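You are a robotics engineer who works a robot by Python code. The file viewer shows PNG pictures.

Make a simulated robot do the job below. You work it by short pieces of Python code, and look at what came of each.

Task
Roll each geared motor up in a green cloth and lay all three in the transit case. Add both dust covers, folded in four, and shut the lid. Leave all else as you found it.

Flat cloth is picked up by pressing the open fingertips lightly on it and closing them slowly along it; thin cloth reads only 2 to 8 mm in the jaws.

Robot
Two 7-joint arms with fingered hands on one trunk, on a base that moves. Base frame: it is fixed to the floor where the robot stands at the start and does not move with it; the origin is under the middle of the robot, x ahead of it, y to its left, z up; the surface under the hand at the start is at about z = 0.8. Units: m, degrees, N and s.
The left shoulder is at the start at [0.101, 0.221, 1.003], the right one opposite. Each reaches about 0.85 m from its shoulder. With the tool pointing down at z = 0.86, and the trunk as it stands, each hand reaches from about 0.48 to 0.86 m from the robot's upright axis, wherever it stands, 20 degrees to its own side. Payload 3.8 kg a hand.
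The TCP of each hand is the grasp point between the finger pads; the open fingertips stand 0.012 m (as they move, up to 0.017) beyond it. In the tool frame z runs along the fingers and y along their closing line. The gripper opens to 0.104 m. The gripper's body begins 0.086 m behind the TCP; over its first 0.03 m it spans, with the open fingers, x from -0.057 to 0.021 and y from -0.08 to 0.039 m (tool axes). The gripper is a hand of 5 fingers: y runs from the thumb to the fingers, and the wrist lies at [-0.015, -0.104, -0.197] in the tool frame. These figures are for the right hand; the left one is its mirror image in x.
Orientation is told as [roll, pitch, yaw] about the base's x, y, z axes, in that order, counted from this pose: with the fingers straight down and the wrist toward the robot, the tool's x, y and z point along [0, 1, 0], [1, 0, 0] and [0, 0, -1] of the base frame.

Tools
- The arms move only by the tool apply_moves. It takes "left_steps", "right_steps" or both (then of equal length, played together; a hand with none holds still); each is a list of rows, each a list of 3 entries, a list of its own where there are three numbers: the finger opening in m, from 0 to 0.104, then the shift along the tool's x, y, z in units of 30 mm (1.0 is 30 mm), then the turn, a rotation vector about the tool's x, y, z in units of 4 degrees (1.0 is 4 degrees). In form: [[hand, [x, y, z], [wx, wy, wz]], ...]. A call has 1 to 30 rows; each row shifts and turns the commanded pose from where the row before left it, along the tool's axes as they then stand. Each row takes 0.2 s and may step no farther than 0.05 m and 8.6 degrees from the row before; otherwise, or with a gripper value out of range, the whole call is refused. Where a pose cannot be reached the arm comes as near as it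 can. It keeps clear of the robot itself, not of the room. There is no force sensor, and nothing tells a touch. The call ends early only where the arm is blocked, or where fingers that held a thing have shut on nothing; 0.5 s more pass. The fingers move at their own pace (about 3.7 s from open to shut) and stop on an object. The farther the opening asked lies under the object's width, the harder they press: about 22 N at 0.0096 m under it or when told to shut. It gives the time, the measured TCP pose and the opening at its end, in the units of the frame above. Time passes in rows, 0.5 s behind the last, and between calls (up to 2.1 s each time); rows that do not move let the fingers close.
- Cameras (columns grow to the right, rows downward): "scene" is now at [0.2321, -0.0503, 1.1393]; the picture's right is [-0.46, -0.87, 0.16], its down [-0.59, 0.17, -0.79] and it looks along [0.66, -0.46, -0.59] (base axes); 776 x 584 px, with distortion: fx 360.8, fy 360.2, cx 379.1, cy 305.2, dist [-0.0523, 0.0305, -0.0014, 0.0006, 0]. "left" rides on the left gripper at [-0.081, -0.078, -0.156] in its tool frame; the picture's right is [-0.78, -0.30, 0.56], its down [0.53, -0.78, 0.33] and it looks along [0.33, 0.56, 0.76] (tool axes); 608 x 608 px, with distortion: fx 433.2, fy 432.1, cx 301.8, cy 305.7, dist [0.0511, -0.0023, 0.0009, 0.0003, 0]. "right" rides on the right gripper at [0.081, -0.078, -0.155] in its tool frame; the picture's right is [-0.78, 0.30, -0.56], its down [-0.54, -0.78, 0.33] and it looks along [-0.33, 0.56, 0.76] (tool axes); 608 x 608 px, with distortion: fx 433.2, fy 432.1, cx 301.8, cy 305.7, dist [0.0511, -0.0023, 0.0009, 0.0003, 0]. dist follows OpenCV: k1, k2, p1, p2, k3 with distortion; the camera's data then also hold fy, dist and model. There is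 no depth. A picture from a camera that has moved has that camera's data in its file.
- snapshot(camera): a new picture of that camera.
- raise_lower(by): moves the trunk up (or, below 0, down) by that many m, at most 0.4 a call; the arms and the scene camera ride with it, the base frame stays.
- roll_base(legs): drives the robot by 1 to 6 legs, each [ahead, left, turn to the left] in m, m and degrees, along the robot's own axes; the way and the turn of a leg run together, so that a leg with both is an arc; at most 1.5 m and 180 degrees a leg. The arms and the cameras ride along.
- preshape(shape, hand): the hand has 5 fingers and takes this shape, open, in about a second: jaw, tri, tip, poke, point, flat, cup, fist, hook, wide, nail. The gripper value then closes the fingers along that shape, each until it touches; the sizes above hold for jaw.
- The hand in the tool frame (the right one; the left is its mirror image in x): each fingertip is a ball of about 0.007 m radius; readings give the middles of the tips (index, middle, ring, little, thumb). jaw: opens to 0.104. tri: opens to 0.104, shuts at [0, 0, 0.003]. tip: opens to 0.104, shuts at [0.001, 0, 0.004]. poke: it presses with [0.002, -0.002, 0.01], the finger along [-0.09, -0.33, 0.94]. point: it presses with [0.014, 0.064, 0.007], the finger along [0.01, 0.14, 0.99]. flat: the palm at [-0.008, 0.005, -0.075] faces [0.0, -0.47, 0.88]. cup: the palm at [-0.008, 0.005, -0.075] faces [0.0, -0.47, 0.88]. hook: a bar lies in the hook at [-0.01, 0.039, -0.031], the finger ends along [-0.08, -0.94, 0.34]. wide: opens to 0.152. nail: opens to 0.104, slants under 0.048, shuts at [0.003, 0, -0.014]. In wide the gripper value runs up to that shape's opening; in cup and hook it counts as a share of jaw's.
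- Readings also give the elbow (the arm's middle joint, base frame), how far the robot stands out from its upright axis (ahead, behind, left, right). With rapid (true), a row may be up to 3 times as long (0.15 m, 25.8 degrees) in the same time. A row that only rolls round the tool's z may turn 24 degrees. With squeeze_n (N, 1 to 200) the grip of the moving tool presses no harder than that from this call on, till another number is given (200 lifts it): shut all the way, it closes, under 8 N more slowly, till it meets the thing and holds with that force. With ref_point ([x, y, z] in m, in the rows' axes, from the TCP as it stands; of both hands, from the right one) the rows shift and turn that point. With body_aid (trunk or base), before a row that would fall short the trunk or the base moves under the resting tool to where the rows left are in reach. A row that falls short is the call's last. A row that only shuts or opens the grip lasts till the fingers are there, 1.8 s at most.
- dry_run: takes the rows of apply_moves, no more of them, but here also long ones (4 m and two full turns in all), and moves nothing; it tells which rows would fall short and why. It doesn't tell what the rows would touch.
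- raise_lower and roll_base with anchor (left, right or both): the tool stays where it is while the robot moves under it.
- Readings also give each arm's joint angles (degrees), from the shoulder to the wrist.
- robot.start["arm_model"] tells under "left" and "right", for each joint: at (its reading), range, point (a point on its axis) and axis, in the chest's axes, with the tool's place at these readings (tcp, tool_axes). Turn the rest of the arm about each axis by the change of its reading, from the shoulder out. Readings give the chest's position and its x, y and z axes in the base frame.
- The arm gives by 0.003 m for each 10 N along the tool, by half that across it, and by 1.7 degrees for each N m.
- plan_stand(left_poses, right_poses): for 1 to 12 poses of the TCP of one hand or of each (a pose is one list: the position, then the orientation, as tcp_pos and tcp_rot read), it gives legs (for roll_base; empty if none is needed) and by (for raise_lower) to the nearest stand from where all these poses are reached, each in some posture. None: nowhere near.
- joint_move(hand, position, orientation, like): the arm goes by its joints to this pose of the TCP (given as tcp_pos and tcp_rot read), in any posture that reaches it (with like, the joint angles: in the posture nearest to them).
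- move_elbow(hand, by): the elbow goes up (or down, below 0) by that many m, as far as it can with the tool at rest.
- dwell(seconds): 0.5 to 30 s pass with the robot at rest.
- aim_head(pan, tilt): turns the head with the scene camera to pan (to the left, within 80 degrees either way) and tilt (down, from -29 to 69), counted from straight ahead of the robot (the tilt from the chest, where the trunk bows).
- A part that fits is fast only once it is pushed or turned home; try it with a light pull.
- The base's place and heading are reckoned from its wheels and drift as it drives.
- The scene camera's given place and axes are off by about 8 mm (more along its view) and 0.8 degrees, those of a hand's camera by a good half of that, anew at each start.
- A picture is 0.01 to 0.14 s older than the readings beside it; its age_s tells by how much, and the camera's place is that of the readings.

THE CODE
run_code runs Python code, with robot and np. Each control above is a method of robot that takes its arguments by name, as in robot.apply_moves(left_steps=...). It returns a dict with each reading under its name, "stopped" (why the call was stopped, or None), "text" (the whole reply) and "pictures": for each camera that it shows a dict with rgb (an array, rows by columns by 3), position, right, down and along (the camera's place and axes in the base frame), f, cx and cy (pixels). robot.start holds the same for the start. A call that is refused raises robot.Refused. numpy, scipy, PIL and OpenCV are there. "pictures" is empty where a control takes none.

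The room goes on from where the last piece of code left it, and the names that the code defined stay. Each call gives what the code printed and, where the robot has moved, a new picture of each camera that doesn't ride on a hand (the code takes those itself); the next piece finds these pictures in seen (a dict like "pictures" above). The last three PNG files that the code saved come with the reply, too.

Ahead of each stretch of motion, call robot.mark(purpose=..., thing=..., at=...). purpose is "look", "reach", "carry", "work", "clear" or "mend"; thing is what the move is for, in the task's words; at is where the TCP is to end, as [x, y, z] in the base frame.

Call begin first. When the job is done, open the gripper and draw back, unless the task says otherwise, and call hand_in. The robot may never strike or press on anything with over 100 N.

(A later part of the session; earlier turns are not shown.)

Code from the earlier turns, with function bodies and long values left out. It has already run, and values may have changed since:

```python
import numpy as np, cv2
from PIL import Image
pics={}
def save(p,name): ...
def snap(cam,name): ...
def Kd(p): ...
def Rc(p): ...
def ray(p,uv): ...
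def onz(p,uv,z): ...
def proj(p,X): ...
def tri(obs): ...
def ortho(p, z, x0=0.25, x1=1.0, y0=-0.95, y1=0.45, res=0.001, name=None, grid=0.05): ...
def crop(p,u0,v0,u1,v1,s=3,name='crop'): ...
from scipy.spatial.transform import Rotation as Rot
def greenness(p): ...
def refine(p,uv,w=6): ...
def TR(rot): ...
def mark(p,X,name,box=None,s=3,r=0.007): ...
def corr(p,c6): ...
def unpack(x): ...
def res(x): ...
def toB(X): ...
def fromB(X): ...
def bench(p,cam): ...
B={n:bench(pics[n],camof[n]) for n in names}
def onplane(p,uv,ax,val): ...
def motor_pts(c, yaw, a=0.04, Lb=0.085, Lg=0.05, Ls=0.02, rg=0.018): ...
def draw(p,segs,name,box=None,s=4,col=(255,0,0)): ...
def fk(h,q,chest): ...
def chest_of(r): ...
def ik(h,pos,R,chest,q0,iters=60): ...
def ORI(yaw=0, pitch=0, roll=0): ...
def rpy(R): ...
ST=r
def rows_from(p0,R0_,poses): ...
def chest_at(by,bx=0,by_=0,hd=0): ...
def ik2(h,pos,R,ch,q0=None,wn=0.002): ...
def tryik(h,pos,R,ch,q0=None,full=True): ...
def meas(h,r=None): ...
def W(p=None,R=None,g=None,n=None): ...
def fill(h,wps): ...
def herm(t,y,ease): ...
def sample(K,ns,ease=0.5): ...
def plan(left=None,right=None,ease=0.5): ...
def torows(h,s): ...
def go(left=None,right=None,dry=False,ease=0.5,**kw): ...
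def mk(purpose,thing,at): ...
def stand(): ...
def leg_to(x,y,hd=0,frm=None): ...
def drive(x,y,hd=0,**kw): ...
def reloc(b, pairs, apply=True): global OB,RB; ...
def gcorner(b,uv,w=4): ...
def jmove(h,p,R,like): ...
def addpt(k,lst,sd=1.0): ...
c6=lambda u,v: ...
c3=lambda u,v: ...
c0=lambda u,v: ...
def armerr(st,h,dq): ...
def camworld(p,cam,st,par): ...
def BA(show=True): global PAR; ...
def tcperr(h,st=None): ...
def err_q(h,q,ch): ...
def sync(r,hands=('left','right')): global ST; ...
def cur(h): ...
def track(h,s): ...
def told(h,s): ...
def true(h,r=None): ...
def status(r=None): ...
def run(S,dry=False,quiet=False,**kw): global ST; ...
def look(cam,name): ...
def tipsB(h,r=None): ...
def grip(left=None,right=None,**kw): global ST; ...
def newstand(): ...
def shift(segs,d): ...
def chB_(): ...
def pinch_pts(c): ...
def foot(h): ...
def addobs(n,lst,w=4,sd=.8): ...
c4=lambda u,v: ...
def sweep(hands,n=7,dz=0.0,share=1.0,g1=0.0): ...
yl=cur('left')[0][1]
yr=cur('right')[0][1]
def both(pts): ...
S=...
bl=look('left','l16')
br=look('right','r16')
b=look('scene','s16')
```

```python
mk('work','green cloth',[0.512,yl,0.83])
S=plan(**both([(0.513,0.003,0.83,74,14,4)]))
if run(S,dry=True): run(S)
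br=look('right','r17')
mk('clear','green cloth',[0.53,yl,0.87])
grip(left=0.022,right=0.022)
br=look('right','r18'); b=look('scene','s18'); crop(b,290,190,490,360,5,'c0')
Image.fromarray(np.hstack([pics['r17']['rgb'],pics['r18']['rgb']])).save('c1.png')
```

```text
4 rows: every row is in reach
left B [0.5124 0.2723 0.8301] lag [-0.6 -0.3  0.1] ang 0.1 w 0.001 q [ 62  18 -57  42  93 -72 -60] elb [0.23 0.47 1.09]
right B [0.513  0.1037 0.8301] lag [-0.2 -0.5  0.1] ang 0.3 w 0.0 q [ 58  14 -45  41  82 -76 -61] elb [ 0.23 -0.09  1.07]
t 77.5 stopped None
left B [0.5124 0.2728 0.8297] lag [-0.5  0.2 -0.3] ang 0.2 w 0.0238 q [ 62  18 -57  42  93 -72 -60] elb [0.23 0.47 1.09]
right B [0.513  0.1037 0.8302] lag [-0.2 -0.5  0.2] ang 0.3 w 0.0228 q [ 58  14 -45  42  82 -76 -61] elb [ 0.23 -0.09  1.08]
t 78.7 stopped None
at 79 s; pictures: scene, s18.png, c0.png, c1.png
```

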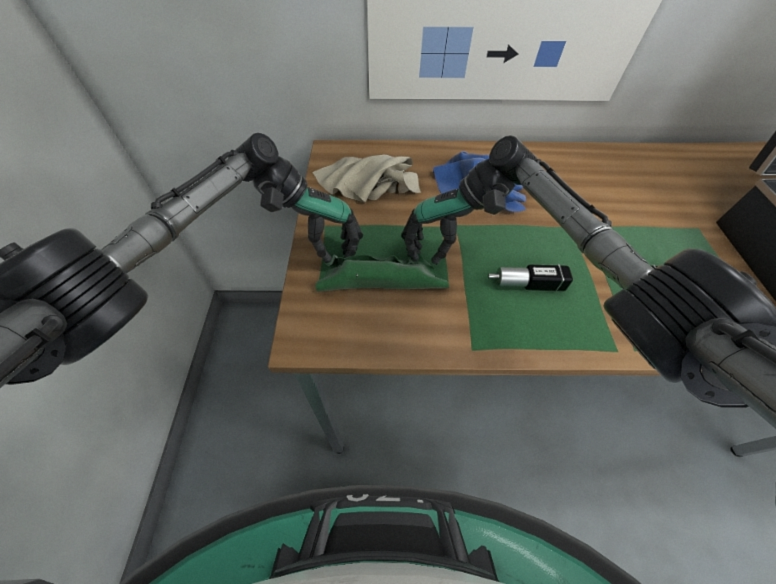

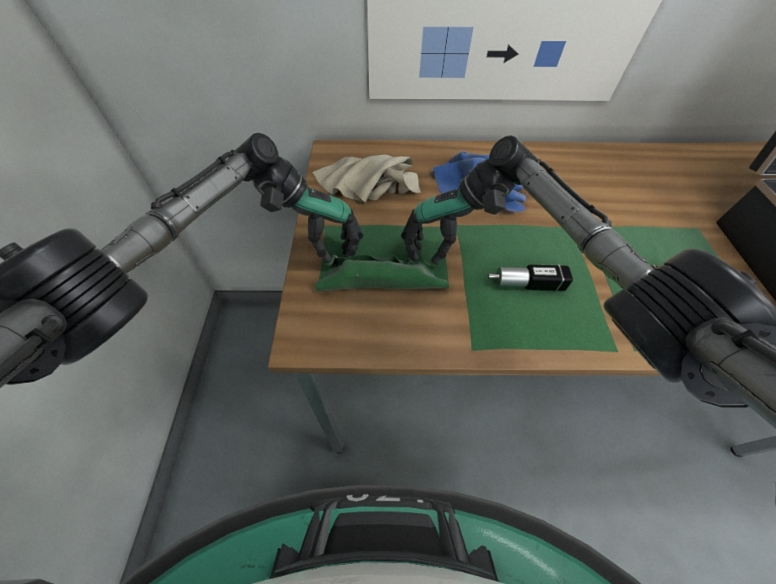

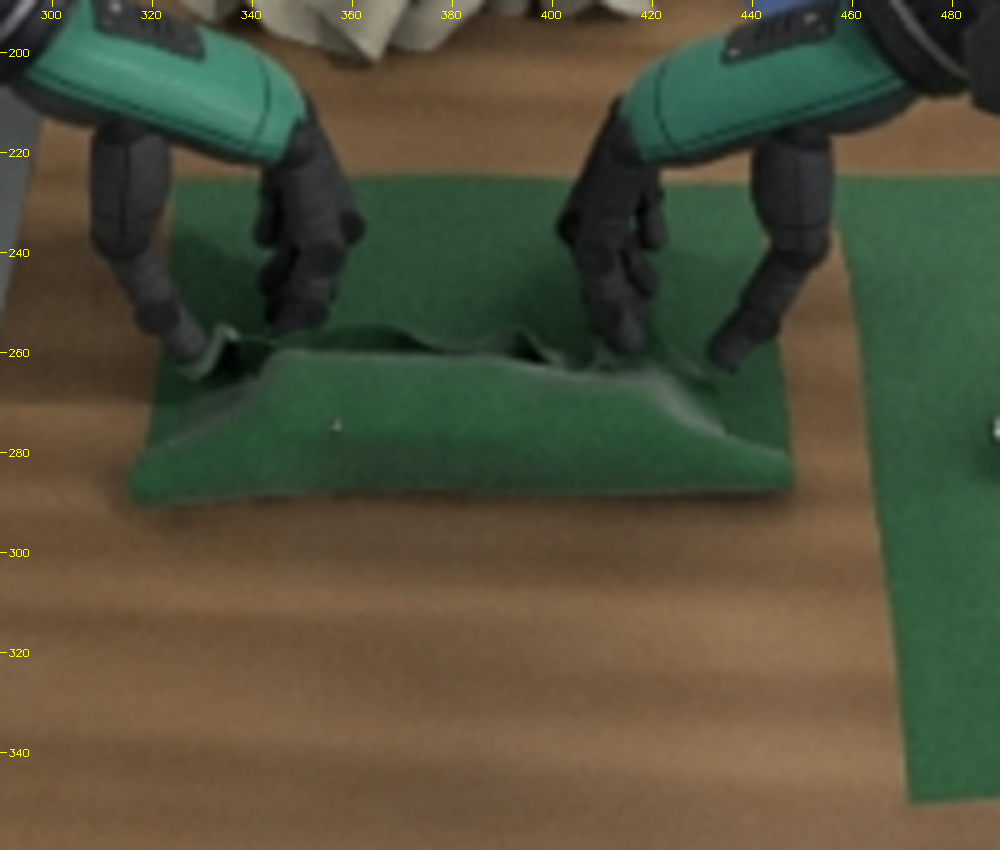

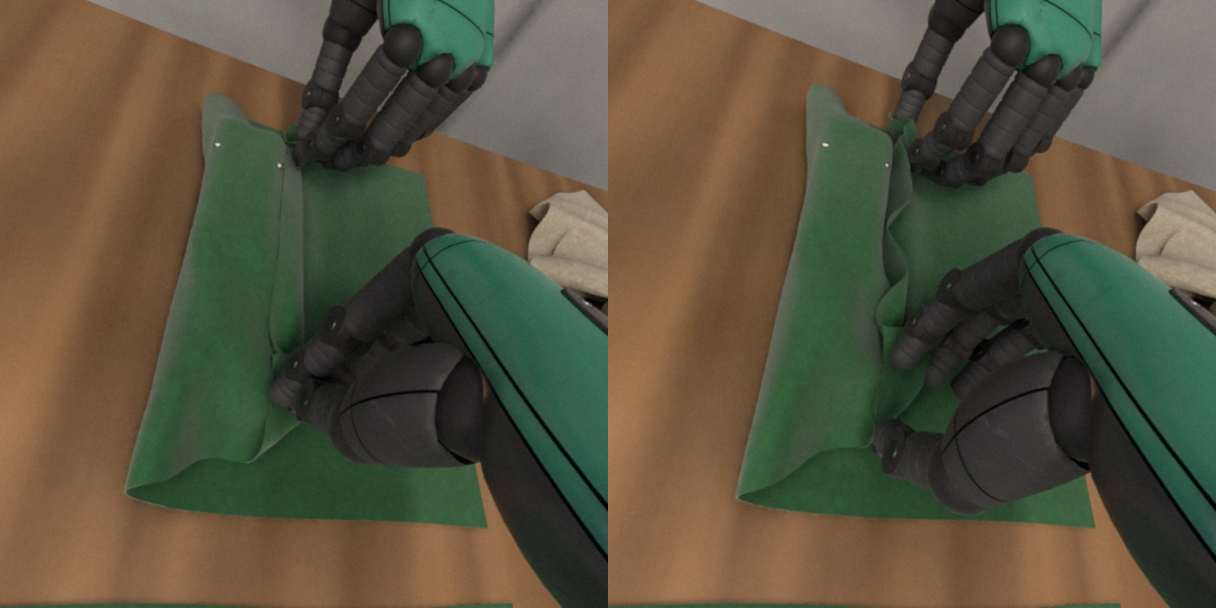

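```python
br=B['r18']; b=B['s18']
print(tri([(br,(217,145)),(b,(357.2,274.5))]), onz(br,[(217,145),(279,165)],0.837))
print('back foot',onz(b,[(365,287.5),(400,287.7)],0.803))
RPU=ORI(0,40); FO=RPU@np.array([0,0.009,0.004])   # fingertip centre from the TCP
def arcpt(xp,y,D,h,th):
    t=np.radians(th); return np.array([xp-D*np.cos(t)+h*np.sin(t),y,0.801+D*np.sin(t)+h*np.cos(t)])-FO
yP=0.208; xp=0.490
P0=arcpt(xp,yP,0.0445+0.014,0.022,0)
mk('reach','green cloth',P0)
S=plan(left=[W([0.527,yl+0.008,0.842],ORI(-72,0,-8),n=3),W([0.515,0.31,0.885],ORI(-72,0,0),n=4),W([0.49,0.38,0.89],ORI(-72,0,0),n=8),W([0.48,0.39,0.87],n=5)],
       right=[W([0.527,yr-0.008,0.842],ORI(70,0,8),n=3),W([0.505,0.115,0.885],ORI(55,8,0),g=0.014,n=4),W([0.425,0.19,0.872],ORI(10,32),g=0.004,n=8),W(P0,RPU,n=5)])
if run(S,dry=True): run(S)
print(tipsB('right').round(4))
bl=look('left','l19'); br=look('right','r19')
```

```text
(array([0.4603, 0.231 , 0.8374]), [array([ 0., -0.]), array([0., 0.])]) [[0.46035136 0.231383   0.837     ]
 [0.49487121 0.23075799 0.837     ]]
back foot [[0.45665037 0.21787196 0.803     ]
 [0.45700719 0.15198991 0.803     ]]
20 rows: every row is in reach
left B [0.4794 0.3893 0.8703] lag [-0.6 -0.8  0.3] ang 0.1 w 0.0231 q [ 53  48 -55  80  94 -64 -55] elb [0.15 0.61 1.1 ]
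right B [0.4225 0.2098 0.821 ] lag [0.9 0.1 0.4] ang 0.3 w 0.004 q [  4   8 -50  95 -69 -52  81] elb [ 0.   -0.06  0.93]
t 83.2 stopped None
[[0.4318 0.2162 0.8237]
 [0.432  0.1984 0.8239]
 [0.4291 0.1815 0.8283]
 [0.4235 0.1672 0.8375]
 [0.4167 0.2097 0.8122]]
at 83 s; pictures: scene, l19.png, r19.png
```

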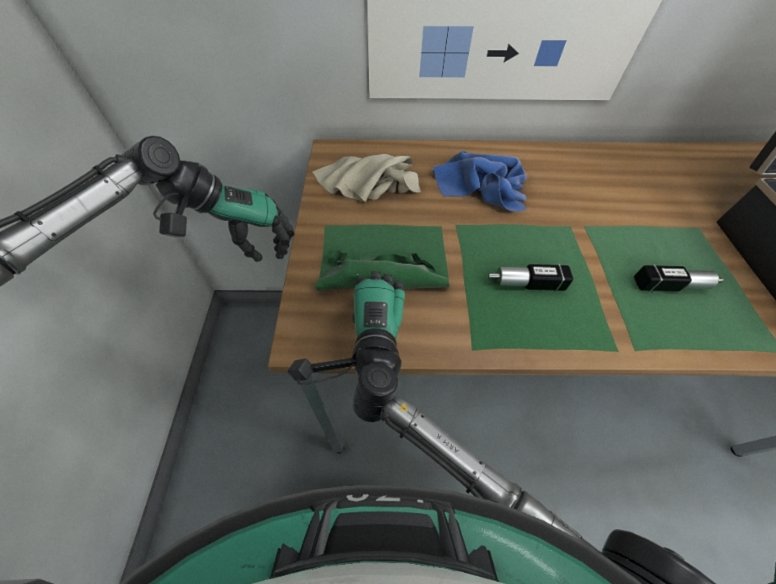

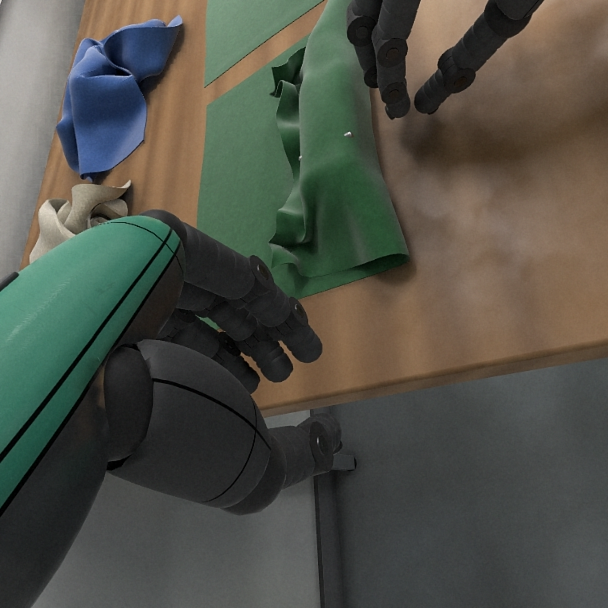

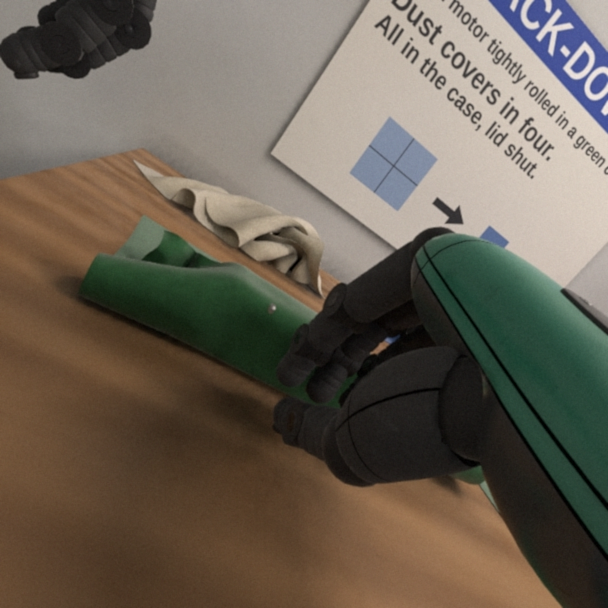

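```python
def tumble(xp,y,D,ths=(0,12,25,40,55,68),h0=0.024,h1=0.027):
    return [W(arcpt(xp,y,D,h0+(h1-h0)*min(1,t/40),t),n=2) for t in ths]
xp=0.495
mk('work','geared motor in green cloth',arcpt(xp,yP,0.0445,0.027,68))
S=plan(right=tumble(xp,yP,0.0445))
if run(S,dry=True): run(S)
bl=look('left','l20'); br=look('right','r20')
```

```text
12 rows: every row is in reach
left B [0.4794 0.3904 0.8703] lag [-0.6  0.4  0.3] ang 0.1 w 0.0231 q [ 53  48 -55  80  94 -64 -56] elb [0.15 0.61 1.1 ]
right B [0.4933 0.2086 0.8502] lag [-0.6  0.3  0.6] ang 0.3 w 0.005 q [ 16   7 -49  89 -58 -50  76] elb [ 0.06 -0.05  0.94]
t 85.9 stopped None
at 86 s; pictures: scene, l20.png, r20.png
```

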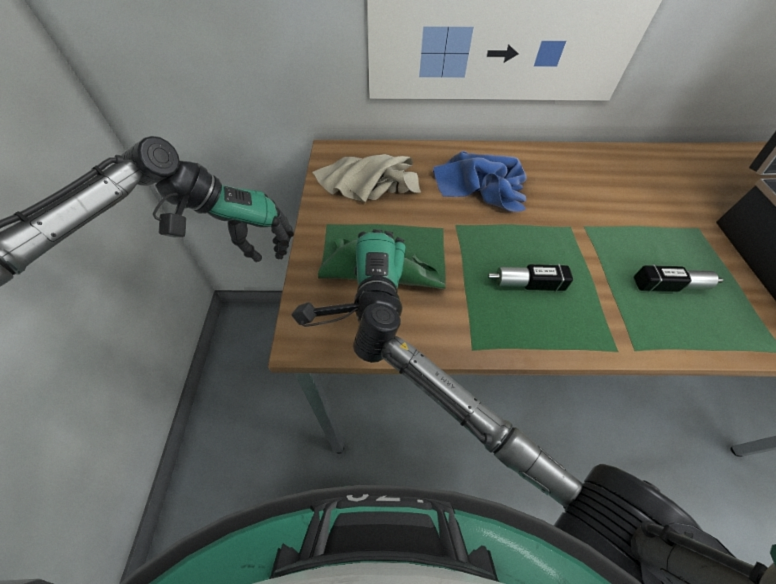

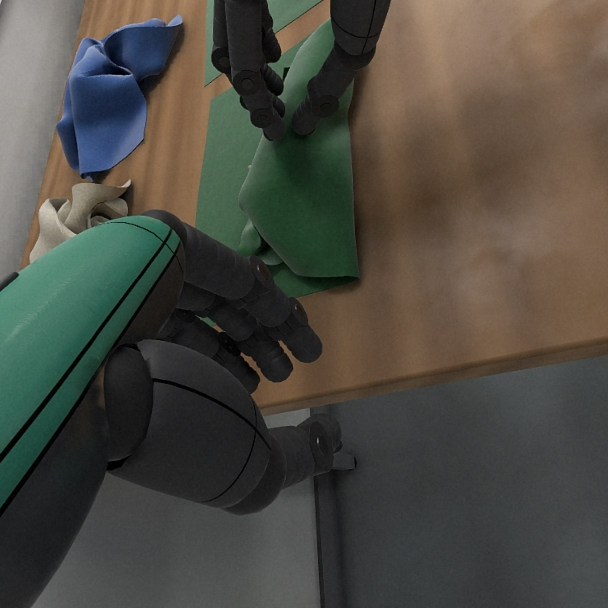

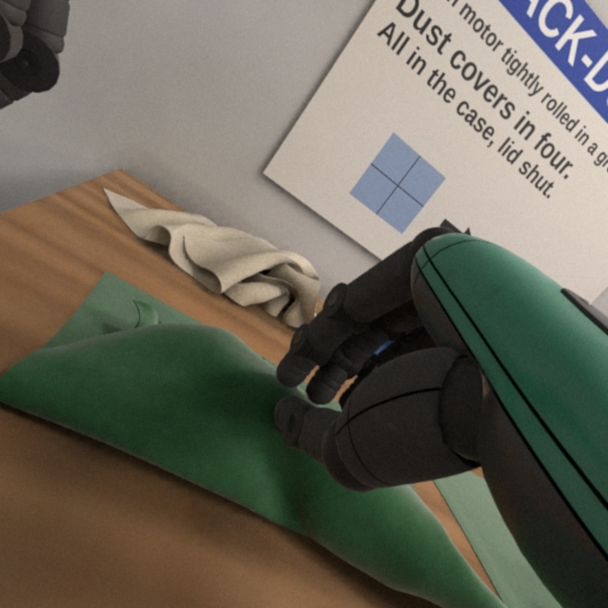

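```python
b=look('scene','s20'); crop(b,300,210,470,310,6,'c0'); crop(bl,170,0,400,320,3,'c1')
print('dot',onz(bl,(250,167),0.839),'fold',onz(bl,[(359,278),(352,170),(350,110)],0.804),onz(b,[(318,277),(445,288),(415,284)],0.804))
print('far',onz(b,[refine(b,(327,224)),refine(b,(444,228))],0.801))
```

```text
dot [0.53424642 0.21990777 0.839     ] fold [[0.47848602 0.3112938  0.804     ]
 [0.47443073 0.2296497  0.804     ]
 [0.47044385 0.17666668 0.804     ]] [[0.47936285 0.30922085 0.804     ]
 [0.45613363 0.0677569  0.804     ]
 [0.46481446 0.12375861 0.804     ]]
far [[0.62707089 0.30812395 0.801     ]
 [0.61762092 0.05844765 0.801     ]]
at 86 s; pictures: s20.png, c0.png, c1.png
```

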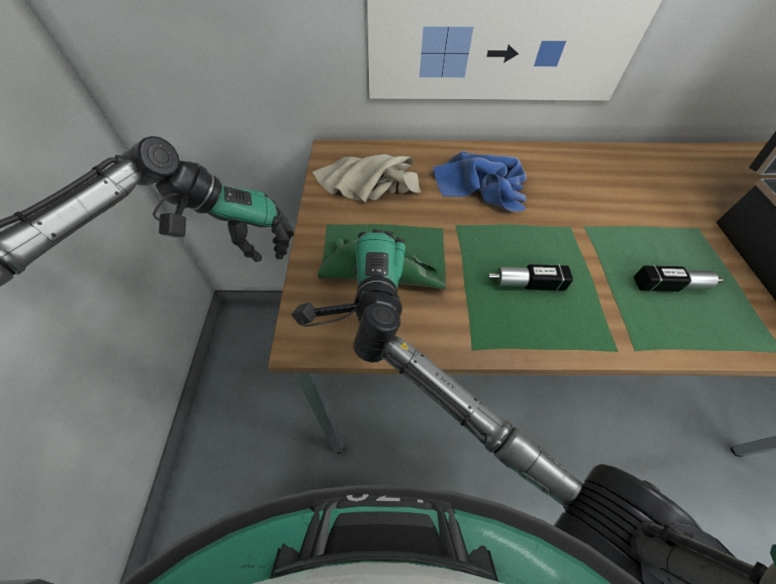

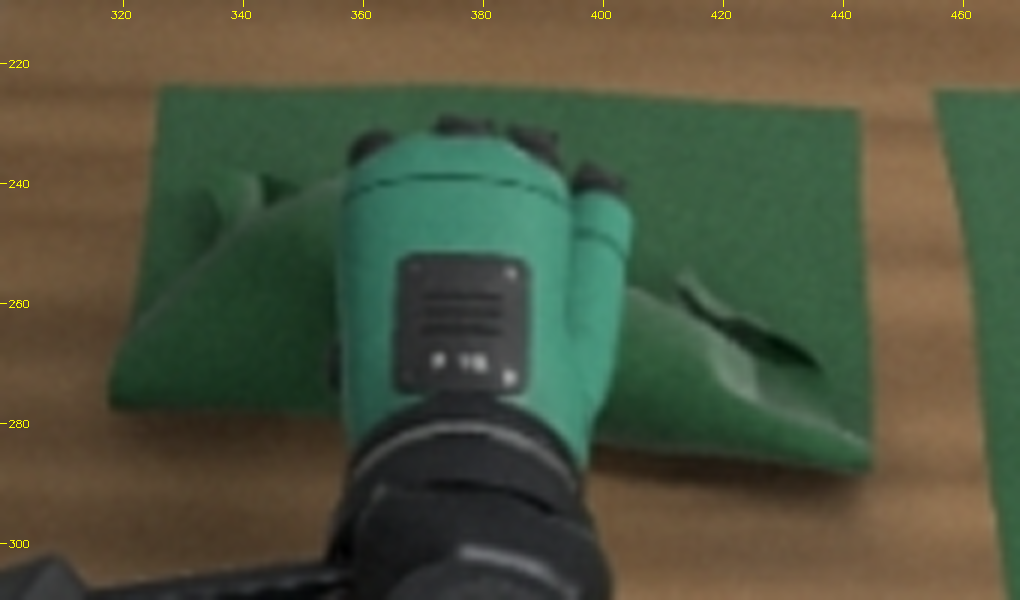

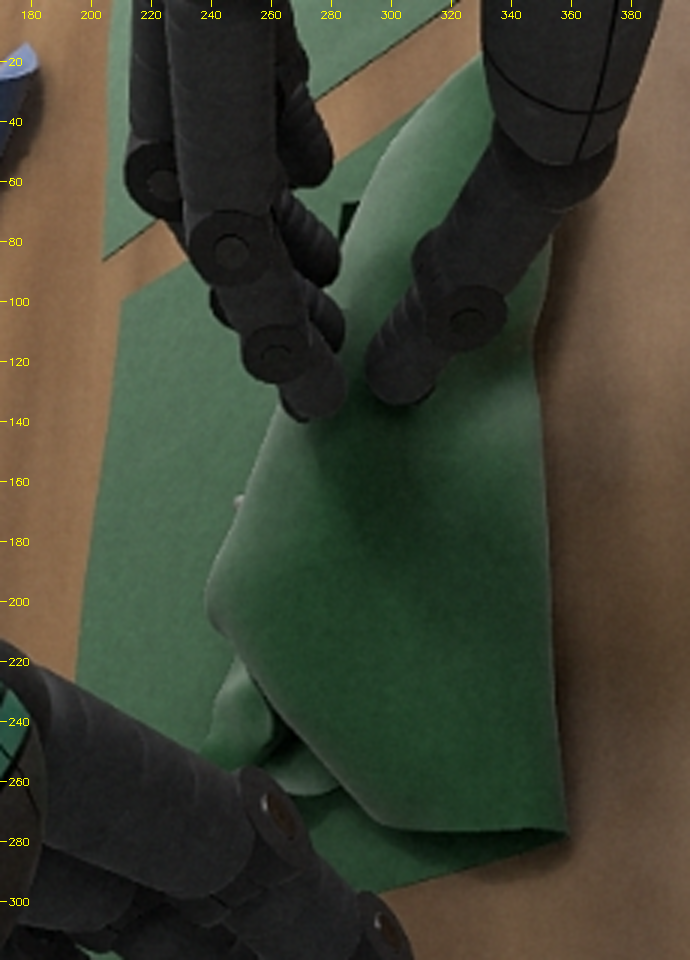

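```python
mk('reach','geared motor in green cloth',[0.43,0.18,0.825])
go(right=[W([0.475,0.205,0.86],n=2),W([0.44,0.19,0.848],n=3),W([0.425,0.18,0.826],n=3)])
bl=look('left','l21'); br=look('right','r21'); b=look('scene','s21'); crop(b,300,210,470,310,6,'c0')
Image.fromarray(np.hstack([pics['l21']['rgb'],pics['r21']['rgb']])).save('c1.png')
ortho(b,0.825,0.42,0.66,0.03,0.34,0.0004,'o0',0.02)
```

```text
left B [0.4795 0.3904 0.8704] lag [-0.5  0.3  0.4] ang 0.1 w 0.0231 q [ 53  48 -55  80  94 -64 -55] elb [0.15 0.61 1.1 ]
right B [0.4246 0.1793 0.8259] lag [-0.4 -0.7 -0.1] ang 0.2 w 0.0056 q [  5  15 -51 100 -64 -53  81] elb [ 0.01 -0.09  0.94]
t 88.1 stopped None
at 88 s; pictures: scene, c0.png, c1.png, o0.png
```

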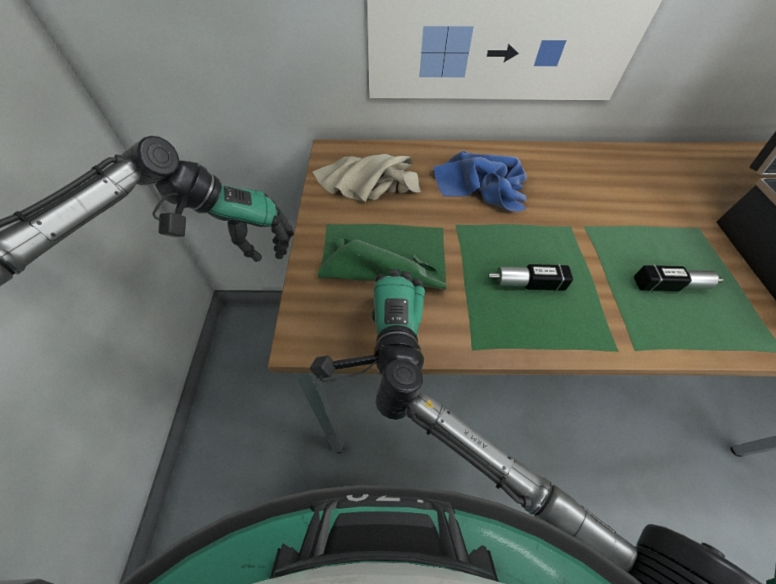

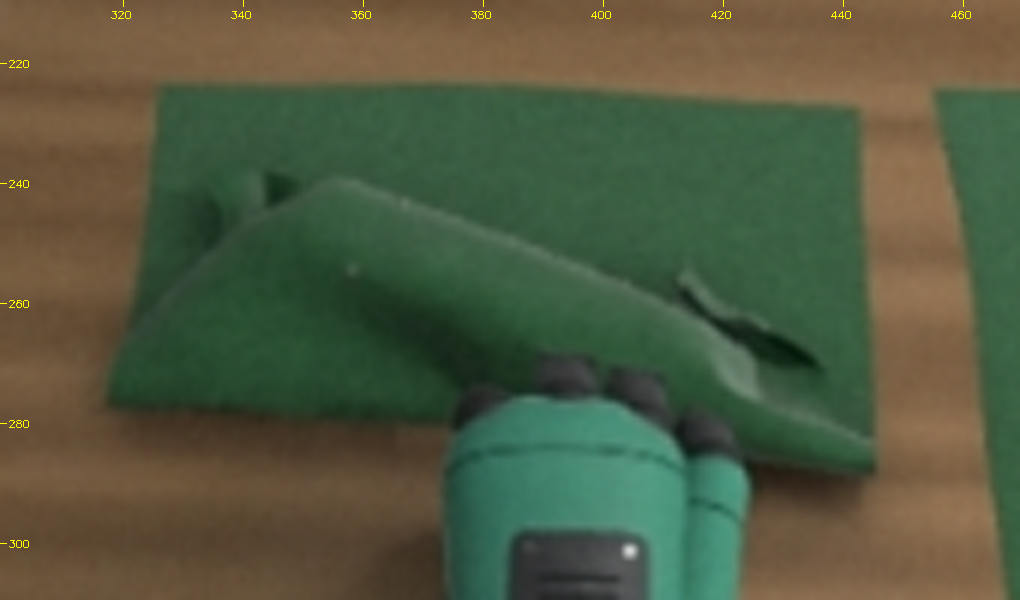

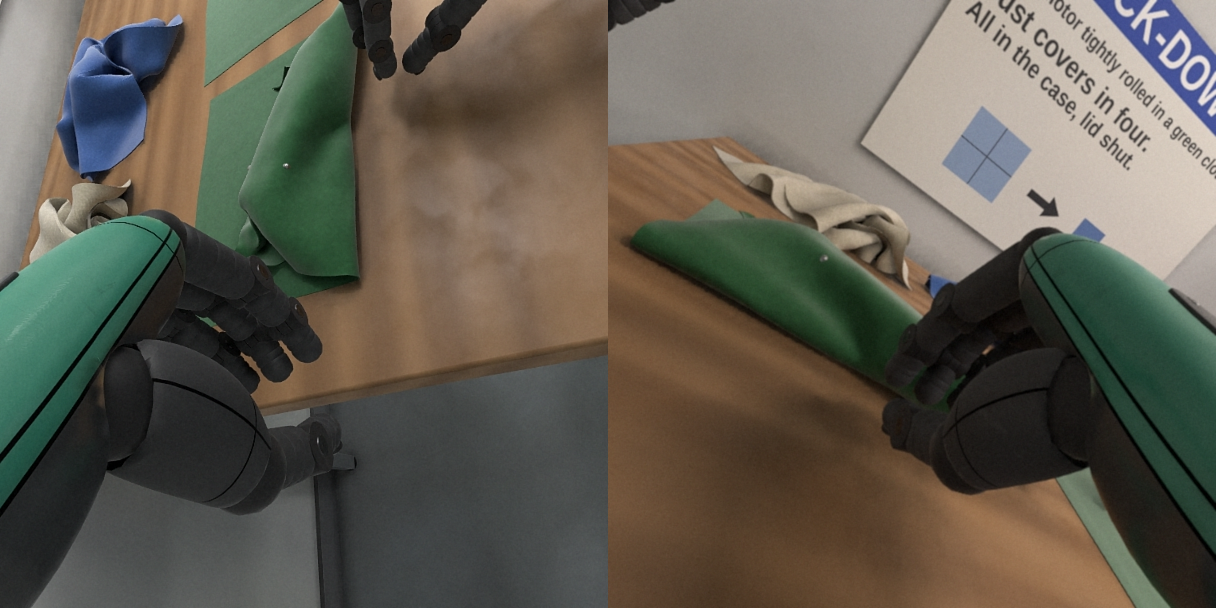

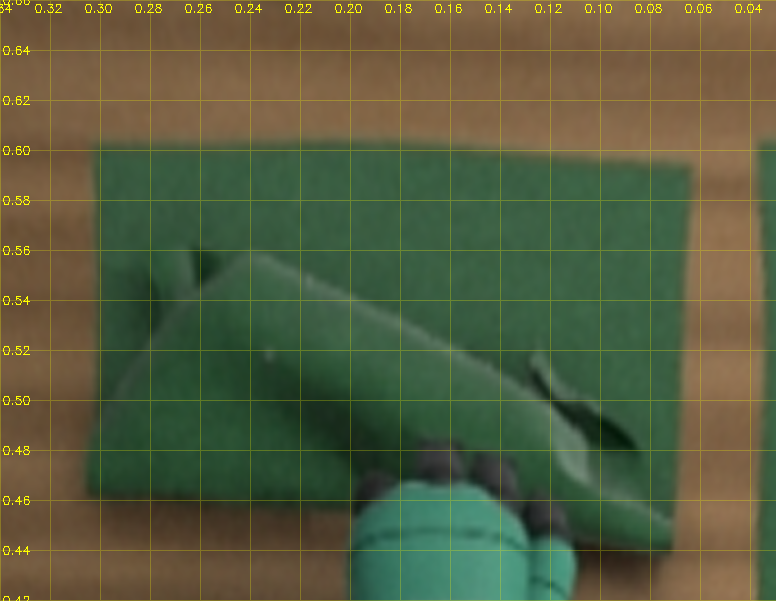

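```python
d1=tri([(bl,(285.5,165.3)),(b,(358.3,254.3)),(br,(216,258))]); d2=tri([(bl,(250,167)),(b,(366.7,243.3))]); print(d1,d2)
print(onz(b,[(356,239),(380,246.5),(403,256),(414,262)],0.838))
for bx,by_ in ((-0.048,0.186),(0.0,0.1),(0.04,0.0),(0.06,-0.03)):
    ch=chest_at(0.2,bx,by_,0)
    for h in ('left','right'):
        print(bx,by_,h,[tryik(h,[x,0.2,0.83],ORI(0,pt),ch,full=False) for x,pt in ((0.51,10),(0.42,10),(0.42,-50),(0.46,-50),(0.50,-50),(0.53,-50),(0.46,-65))])
print(tryik('left',[0.46,0.2,0.83],ORI(0,-50),chest_at(0.2,0.04,0,0)))
print(tryik('left',[0.44,0.2,0.83],ORI(0,-50),chest_at(0.2,-0.048,0.186,0)))
```

```text
(array([0.5078, 0.2311, 0.8358]), [array([-1. ,  0.6]), array([0.1, 0.6]), array([ 0.7, -0.8])]) (array([0.5369, 0.2164, 0.8363]), [array([-0.4, -0. ]), array([-0. ,  0.1])])
[[0.54679993 0.23748257 0.838     ]
 [0.52762338 0.19062123 0.838     ]
 [0.50410347 0.14724873 0.838     ]
 [0.48965306 0.12723616 0.838     ]]
-0.048 0.186 left [' 42', ' 38', ' 30', ' 11', '  -', '  -', '  -']
-0.048 0.186 right [' 39', ' 37', ' 24', '  -', '  -', '  -', '  -']
0.0 0.1 left [' 38', ' 22', ' 33', ' 31', ' 29', ' 11', ' 18']
0.0 0.1 right [' 28', ' 29', ' 16', '  -', '  -', '  -', '  -']
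0.04 0.0 left [' 27', ' 12', ' 33', ' 32', ' 31', ' 30', ' 23']
0.04 0.0 right [' 10', ' 12', '  -', '  -', '  -', '  -', '  -']
0.06 -0.03 left [' 24', '  9', ' 33', ' 33', ' 32', ' 31', ' 24']
0.06 -0.03 right ['  5', '  7', '  -', '  -', '  -', '  -', '  -']
OK  m 32 q[ 72  42 -91  80  85 -83  39] elb[0.29 0.4  1.14]
OK  m 24 q[ 73   1 -87  37  83 -86  36] elb[0.26 0.38 1.13]
at 88 s; pictures: none, as the robot has not moved
```

```python
GA=np.array([0.505,0.190,0.8275]); RGA=ORI(-27,8)
mk('mend','geared motor in green cloth',GA)
S=plan(left=[W([0.49,0.33,0.89],ORI(-55,3),g=0.04,n=4),W(GA+[0,0.01,0.045],RGA,g=0.062,n=7),W(GA,n=6)],
       right=[W([0.415,0.11,0.855],ORI(20,30),n=4),W([0.425,0.01,0.88],ORI(62,12),n=7),W([0.44,-0.01,0.88],ORI(72,8),n=6)])
if run(S,dry=True): run(S)
print(tipsB('left').round(4))
bl=look('left','l22'); br=look('right','r22')
```

```text
17 rows: every row is in reach
left B [0.5042 0.1898 0.8268] lag [-0.8 -0.2 -0.7] ang 0.3 w 0.0611 q [ 47  26 -64  87  26 -49  33] elb [0.18 0.51 1.03]
right B [ 0.4398 -0.0102  0.8803] lag [-0.3 -0.3  0.4] ang 0.4 w 0.0056 q [ 69  62 -86  91 120 -44 -65] elb [ 0.13 -0.28  1.16]
t 92.1 stopped None
[[0.5362 0.1677 0.8281]
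 [0.543  0.1826 0.8282]
 [0.5505 0.1976 0.8311]
 [0.5571 0.2098 0.8439]
 [0.47   0.2072 0.8186]]
at 92 s; pictures: scene, l22.png, r22.png
```

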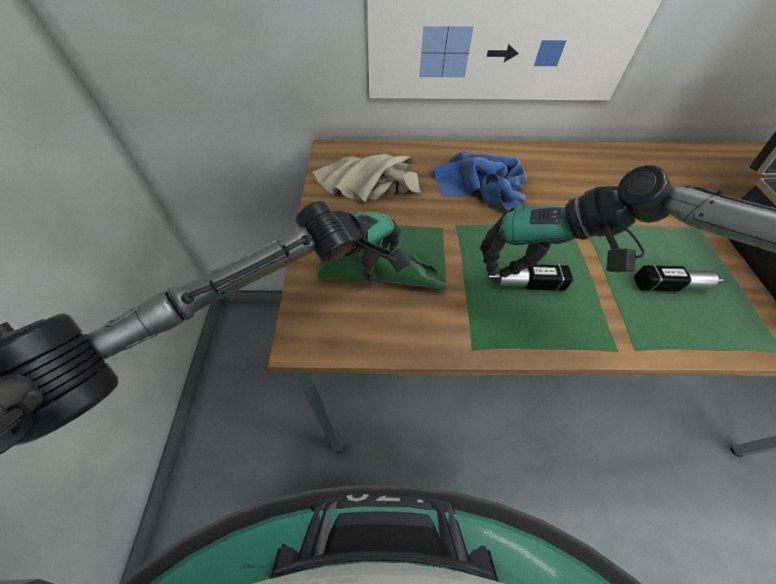

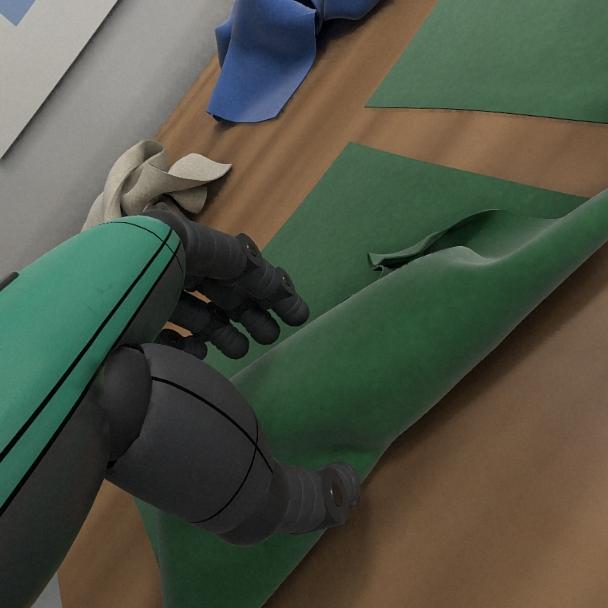

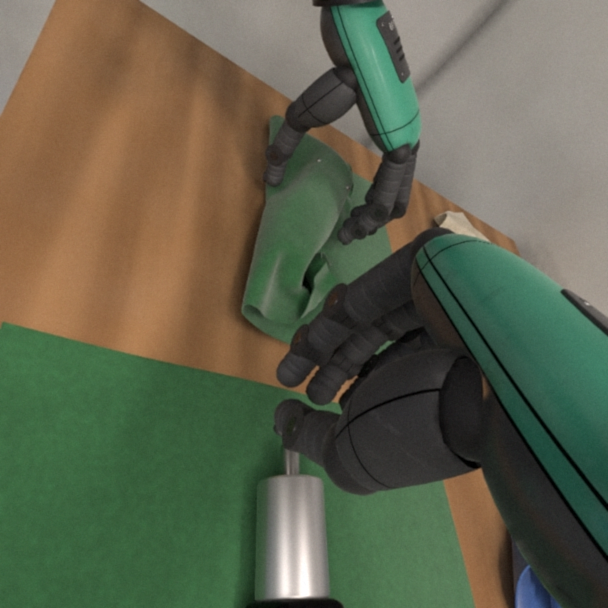

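```python
mk('mend','geared motor in green cloth',[0.455,0.197,0.83])
grip(left=0.02); print(tipsB('left').round(4))
go(left=[W(GA+[-0.008,0.002,0.003],ORI(-20,8),n=3),W([0.475,0.197,0.8305],ORI(0,8),n=5),W([0.452,0.197,0.8305],n=3)])
bl=look('left','l23'); br=look('right','r23'); b=look('scene','s23'); crop(b,300,210,470,320,6,'c0')
Image.fromarray(np.hstack([pics['l23']['rgb'],pics['r23']['rgb']])).save('c1.png')
```

```text
left B [0.504  0.1903 0.8275] lag [-1.1  0.2  0.1] ang 0.5 w 0.0284 q [ 47  26 -64  88  26 -50  33] elb [0.18 0.51 1.03]
right B [ 0.4398 -0.0102  0.8803] lag [-0.3 -0.3  0.4] ang 0.4 w 0.0056 q [ 69  62 -86  91 120 -44 -65] elb [ 0.13 -0.28  1.16]
t 93.8 stopped None
[[0.5216 0.1751 0.8263]
 [0.5269 0.1908 0.826 ]
 [0.5333 0.2064 0.8297]
 [0.5364 0.2212 0.8419]
 [0.4781 0.2017 0.8194]]
left B [0.4516 0.1971 0.8302] lag [-0.4  0.1 -0.2] ang 0.3 w 0.0267 q [ 36  22 -62 100  -1 -74  64] elb [0.14 0.49 1.  ]
right B [ 0.4401 -0.0102  0.8801] lag [ 0.  -0.3  0.2] ang 0.4 w 0.0056 q [ 69  62 -86  91 120 -44 -65] elb [ 0.13 -0.28  1.16]
t 96.7 stopped None
at 97 s; pictures: scene, s23.png, c0.png, c1.png
```

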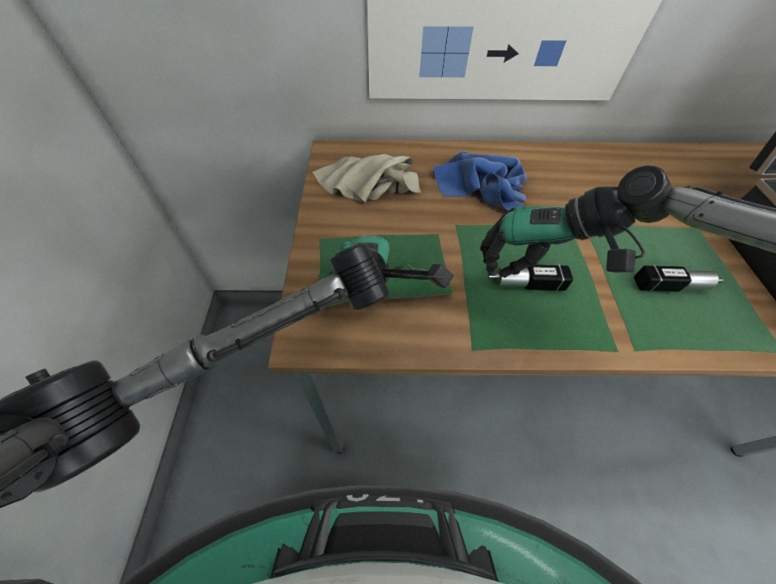

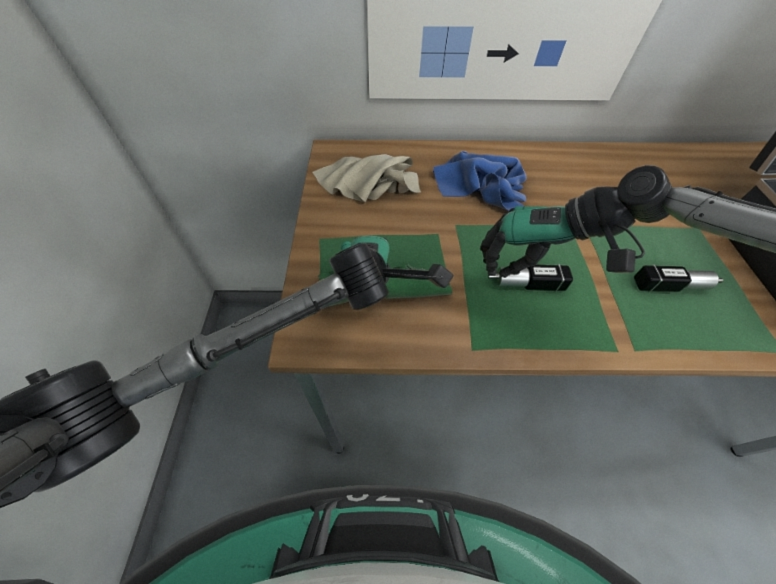

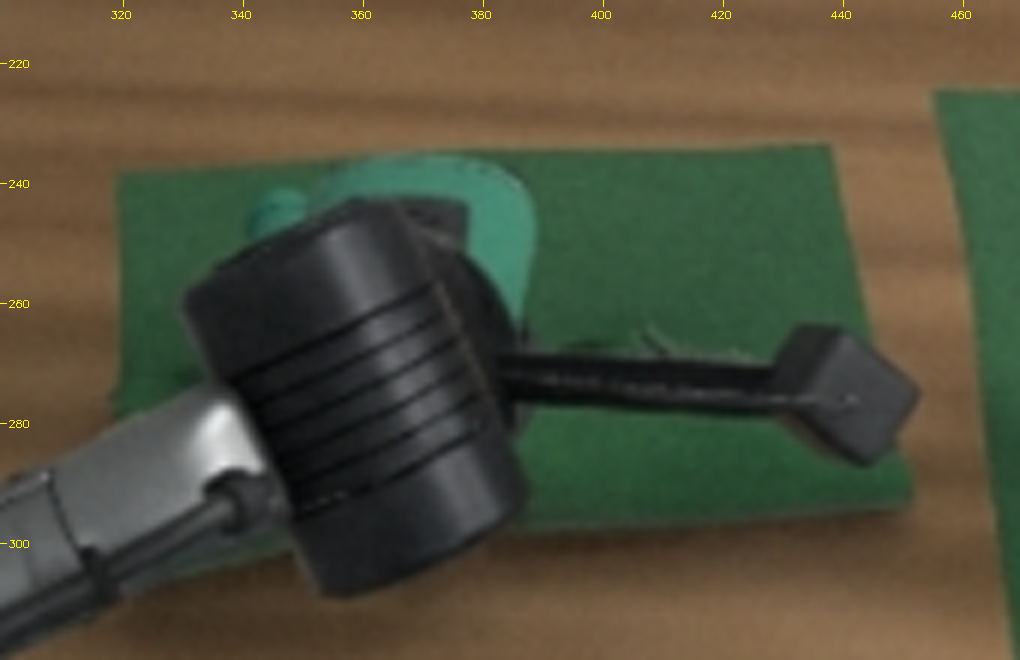

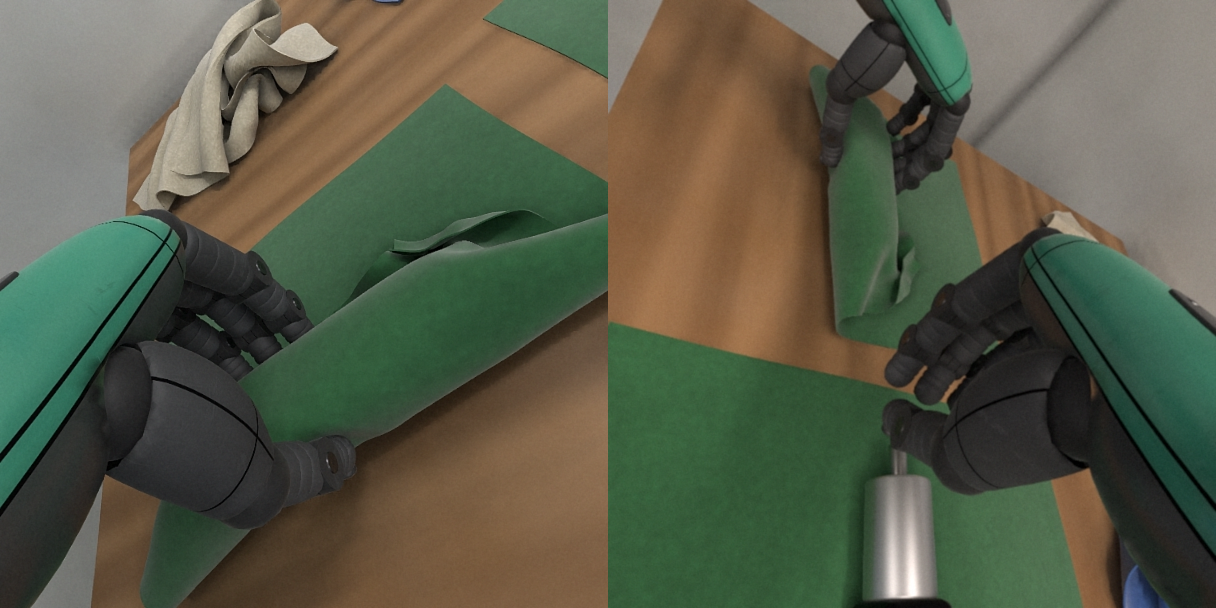

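```python
def turn_pts(h,c0,c1x,th1,z0=0.801,a=0.0185,n=9,clear=0.002,sgn=1):
    # turn the held roll about its axis (along y); c0: its centre now
    p,R=cur(h); off=p-c0; out=[]
    for i in range(1,n+1):
        f=i/n; t=np.radians(th1*f); Q=Rot.from_euler('y',sgn*t).as_matrix()
        zc=max(z0+(a-0.004)*(np.cos(t)+np.sin(t))+0.004+clear,c0[2])
        c=np.array([c0[0]+(c1x-c0[0])*f,c0[1],zc]); out.append(W(c+Q@off,Q@R,n=1))
    return out
c0=np.array([0.451,0.197,0.8222])
mk('work','geared motor in green cloth',[0.432,0.197,0.831])
S=plan(left=turn_pts('left',c0,0.425,62,n=10),ease=1)
if run(S,dry=True): run(S)
print(tipsB('left').round(4))
bl=look('left','l24'); br=look('right','r24'); b=look('scene','s24'); crop(b,300,210,470,320,6,'c0')
Image.fromarray(np.hstack([pics['l24']['rgb'],pics['r24']['rgb']])).save('c1.png')
```

```text
10 rows: every row is in reach
left B [0.4338 0.1965 0.8318] lag [ 1.1 -0.4  2.3] ang 0.3 w 0.0267 q [ 64  -6 -50  31  48 -98  29] elb [0.24 0.35 1.1 ]
right B [ 0.4399 -0.0107  0.88  ] lag [-0.1 -0.8  0.1] ang 0.4 w 0.0056 q [ 69  62 -86  91 120 -44 -65] elb [ 0.13 -0.28  1.16]
t 99.2 stopped None
[[0.4438 0.1906 0.8099]
 [0.4422 0.2078 0.812 ]
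 [0.4454 0.2245 0.8163]
 [0.4533 0.2389 0.826 ]
 [0.4146 0.193  0.8529]]
at 99 s; pictures: scene, s24.png, c0.png, c1.png
```

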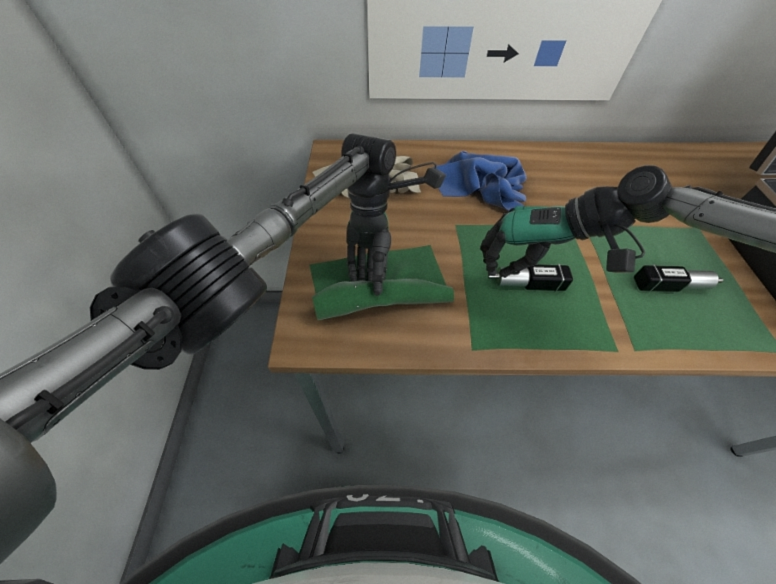

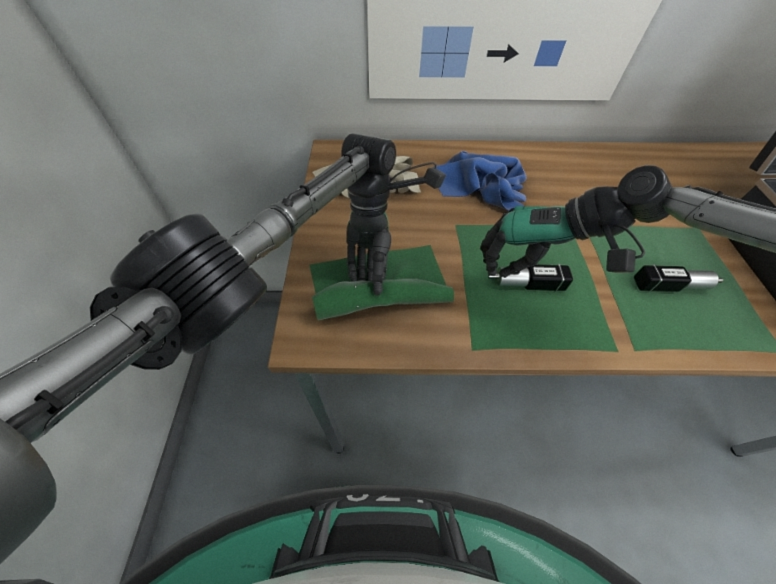

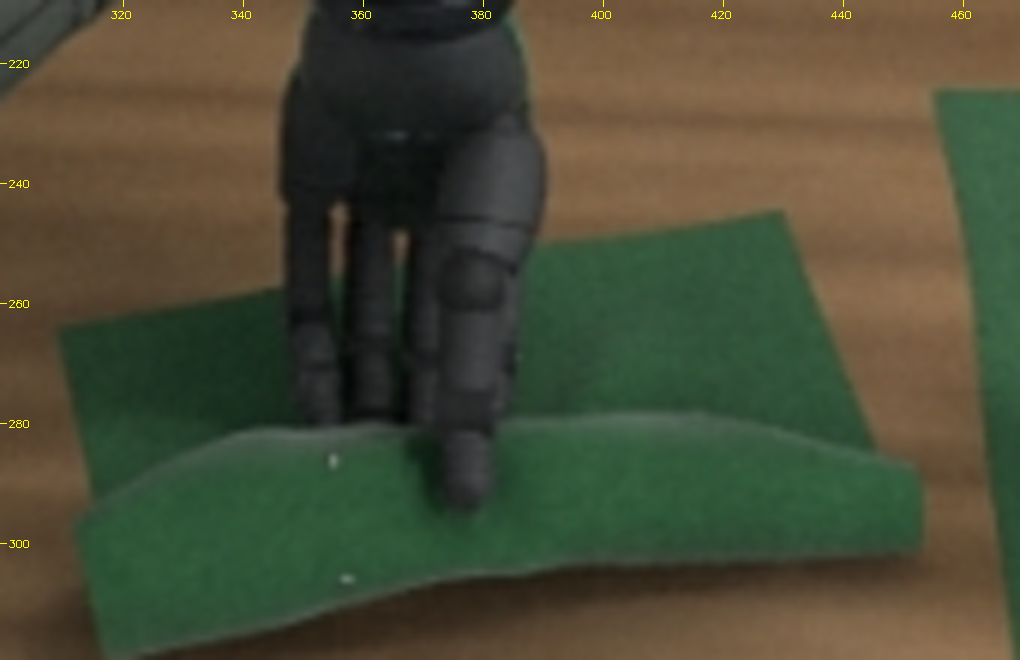

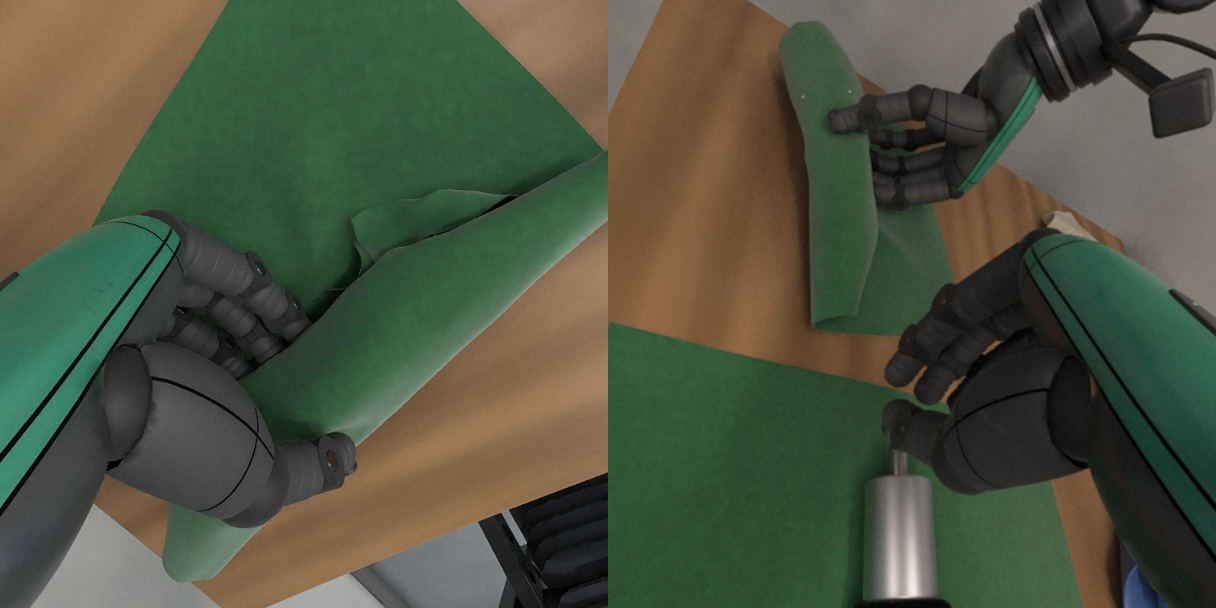

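```python
def bytip(tip,R,g,n): return W(np.array(tip)-R@np.array([0,g/2+0.007,0.004]),R,g,n)
y0=0.197
mk('work','geared motor in green cloth',[0.45,y0,0.875])
S=plan(left=[bytip([0.444,y0,0.8105],ORI(0,-53),0.03,2),bytip([0.450,y0,0.811],ORI(0,-50),0.044,3),bytip([0.472,y0,0.815],ORI(0,-45),0.056,4),bytip([0.487,y0,0.84],ORI(0,-30),0.062,4),bytip([0.487,y0,0.868],ORI(0,-5),0.062,4)])
if run(S,dry=True): run(S)
bl=look('left','l25'); br=look('right','r25'); b=look('scene','s25'); crop(b,300,210,470,320,6,'c0')
Image.fromarray(np.hstack([pics['l25']['rgb'],pics['r25']['rgb']])).save('c1.png')
```

```text
17 rows: every row is in reach
left B [0.4486 0.197  0.8762] lag [-0.9 -0.1  1. ] ang 0.4 w 0.0607 q [ 52  24 -65  98  24 -84  62] elb [0.2  0.5  1.05]
right B [ 0.4396 -0.0102  0.8803] lag [-0.5 -0.3  0.4] ang 0.4 w 0.0056 q [ 69  62 -86  91 120 -44 -65] elb [ 0.13 -0.28  1.16]
t 103.2 stopped None
at 103 s; pictures: scene, s25.png, c0.png, c1.png
```

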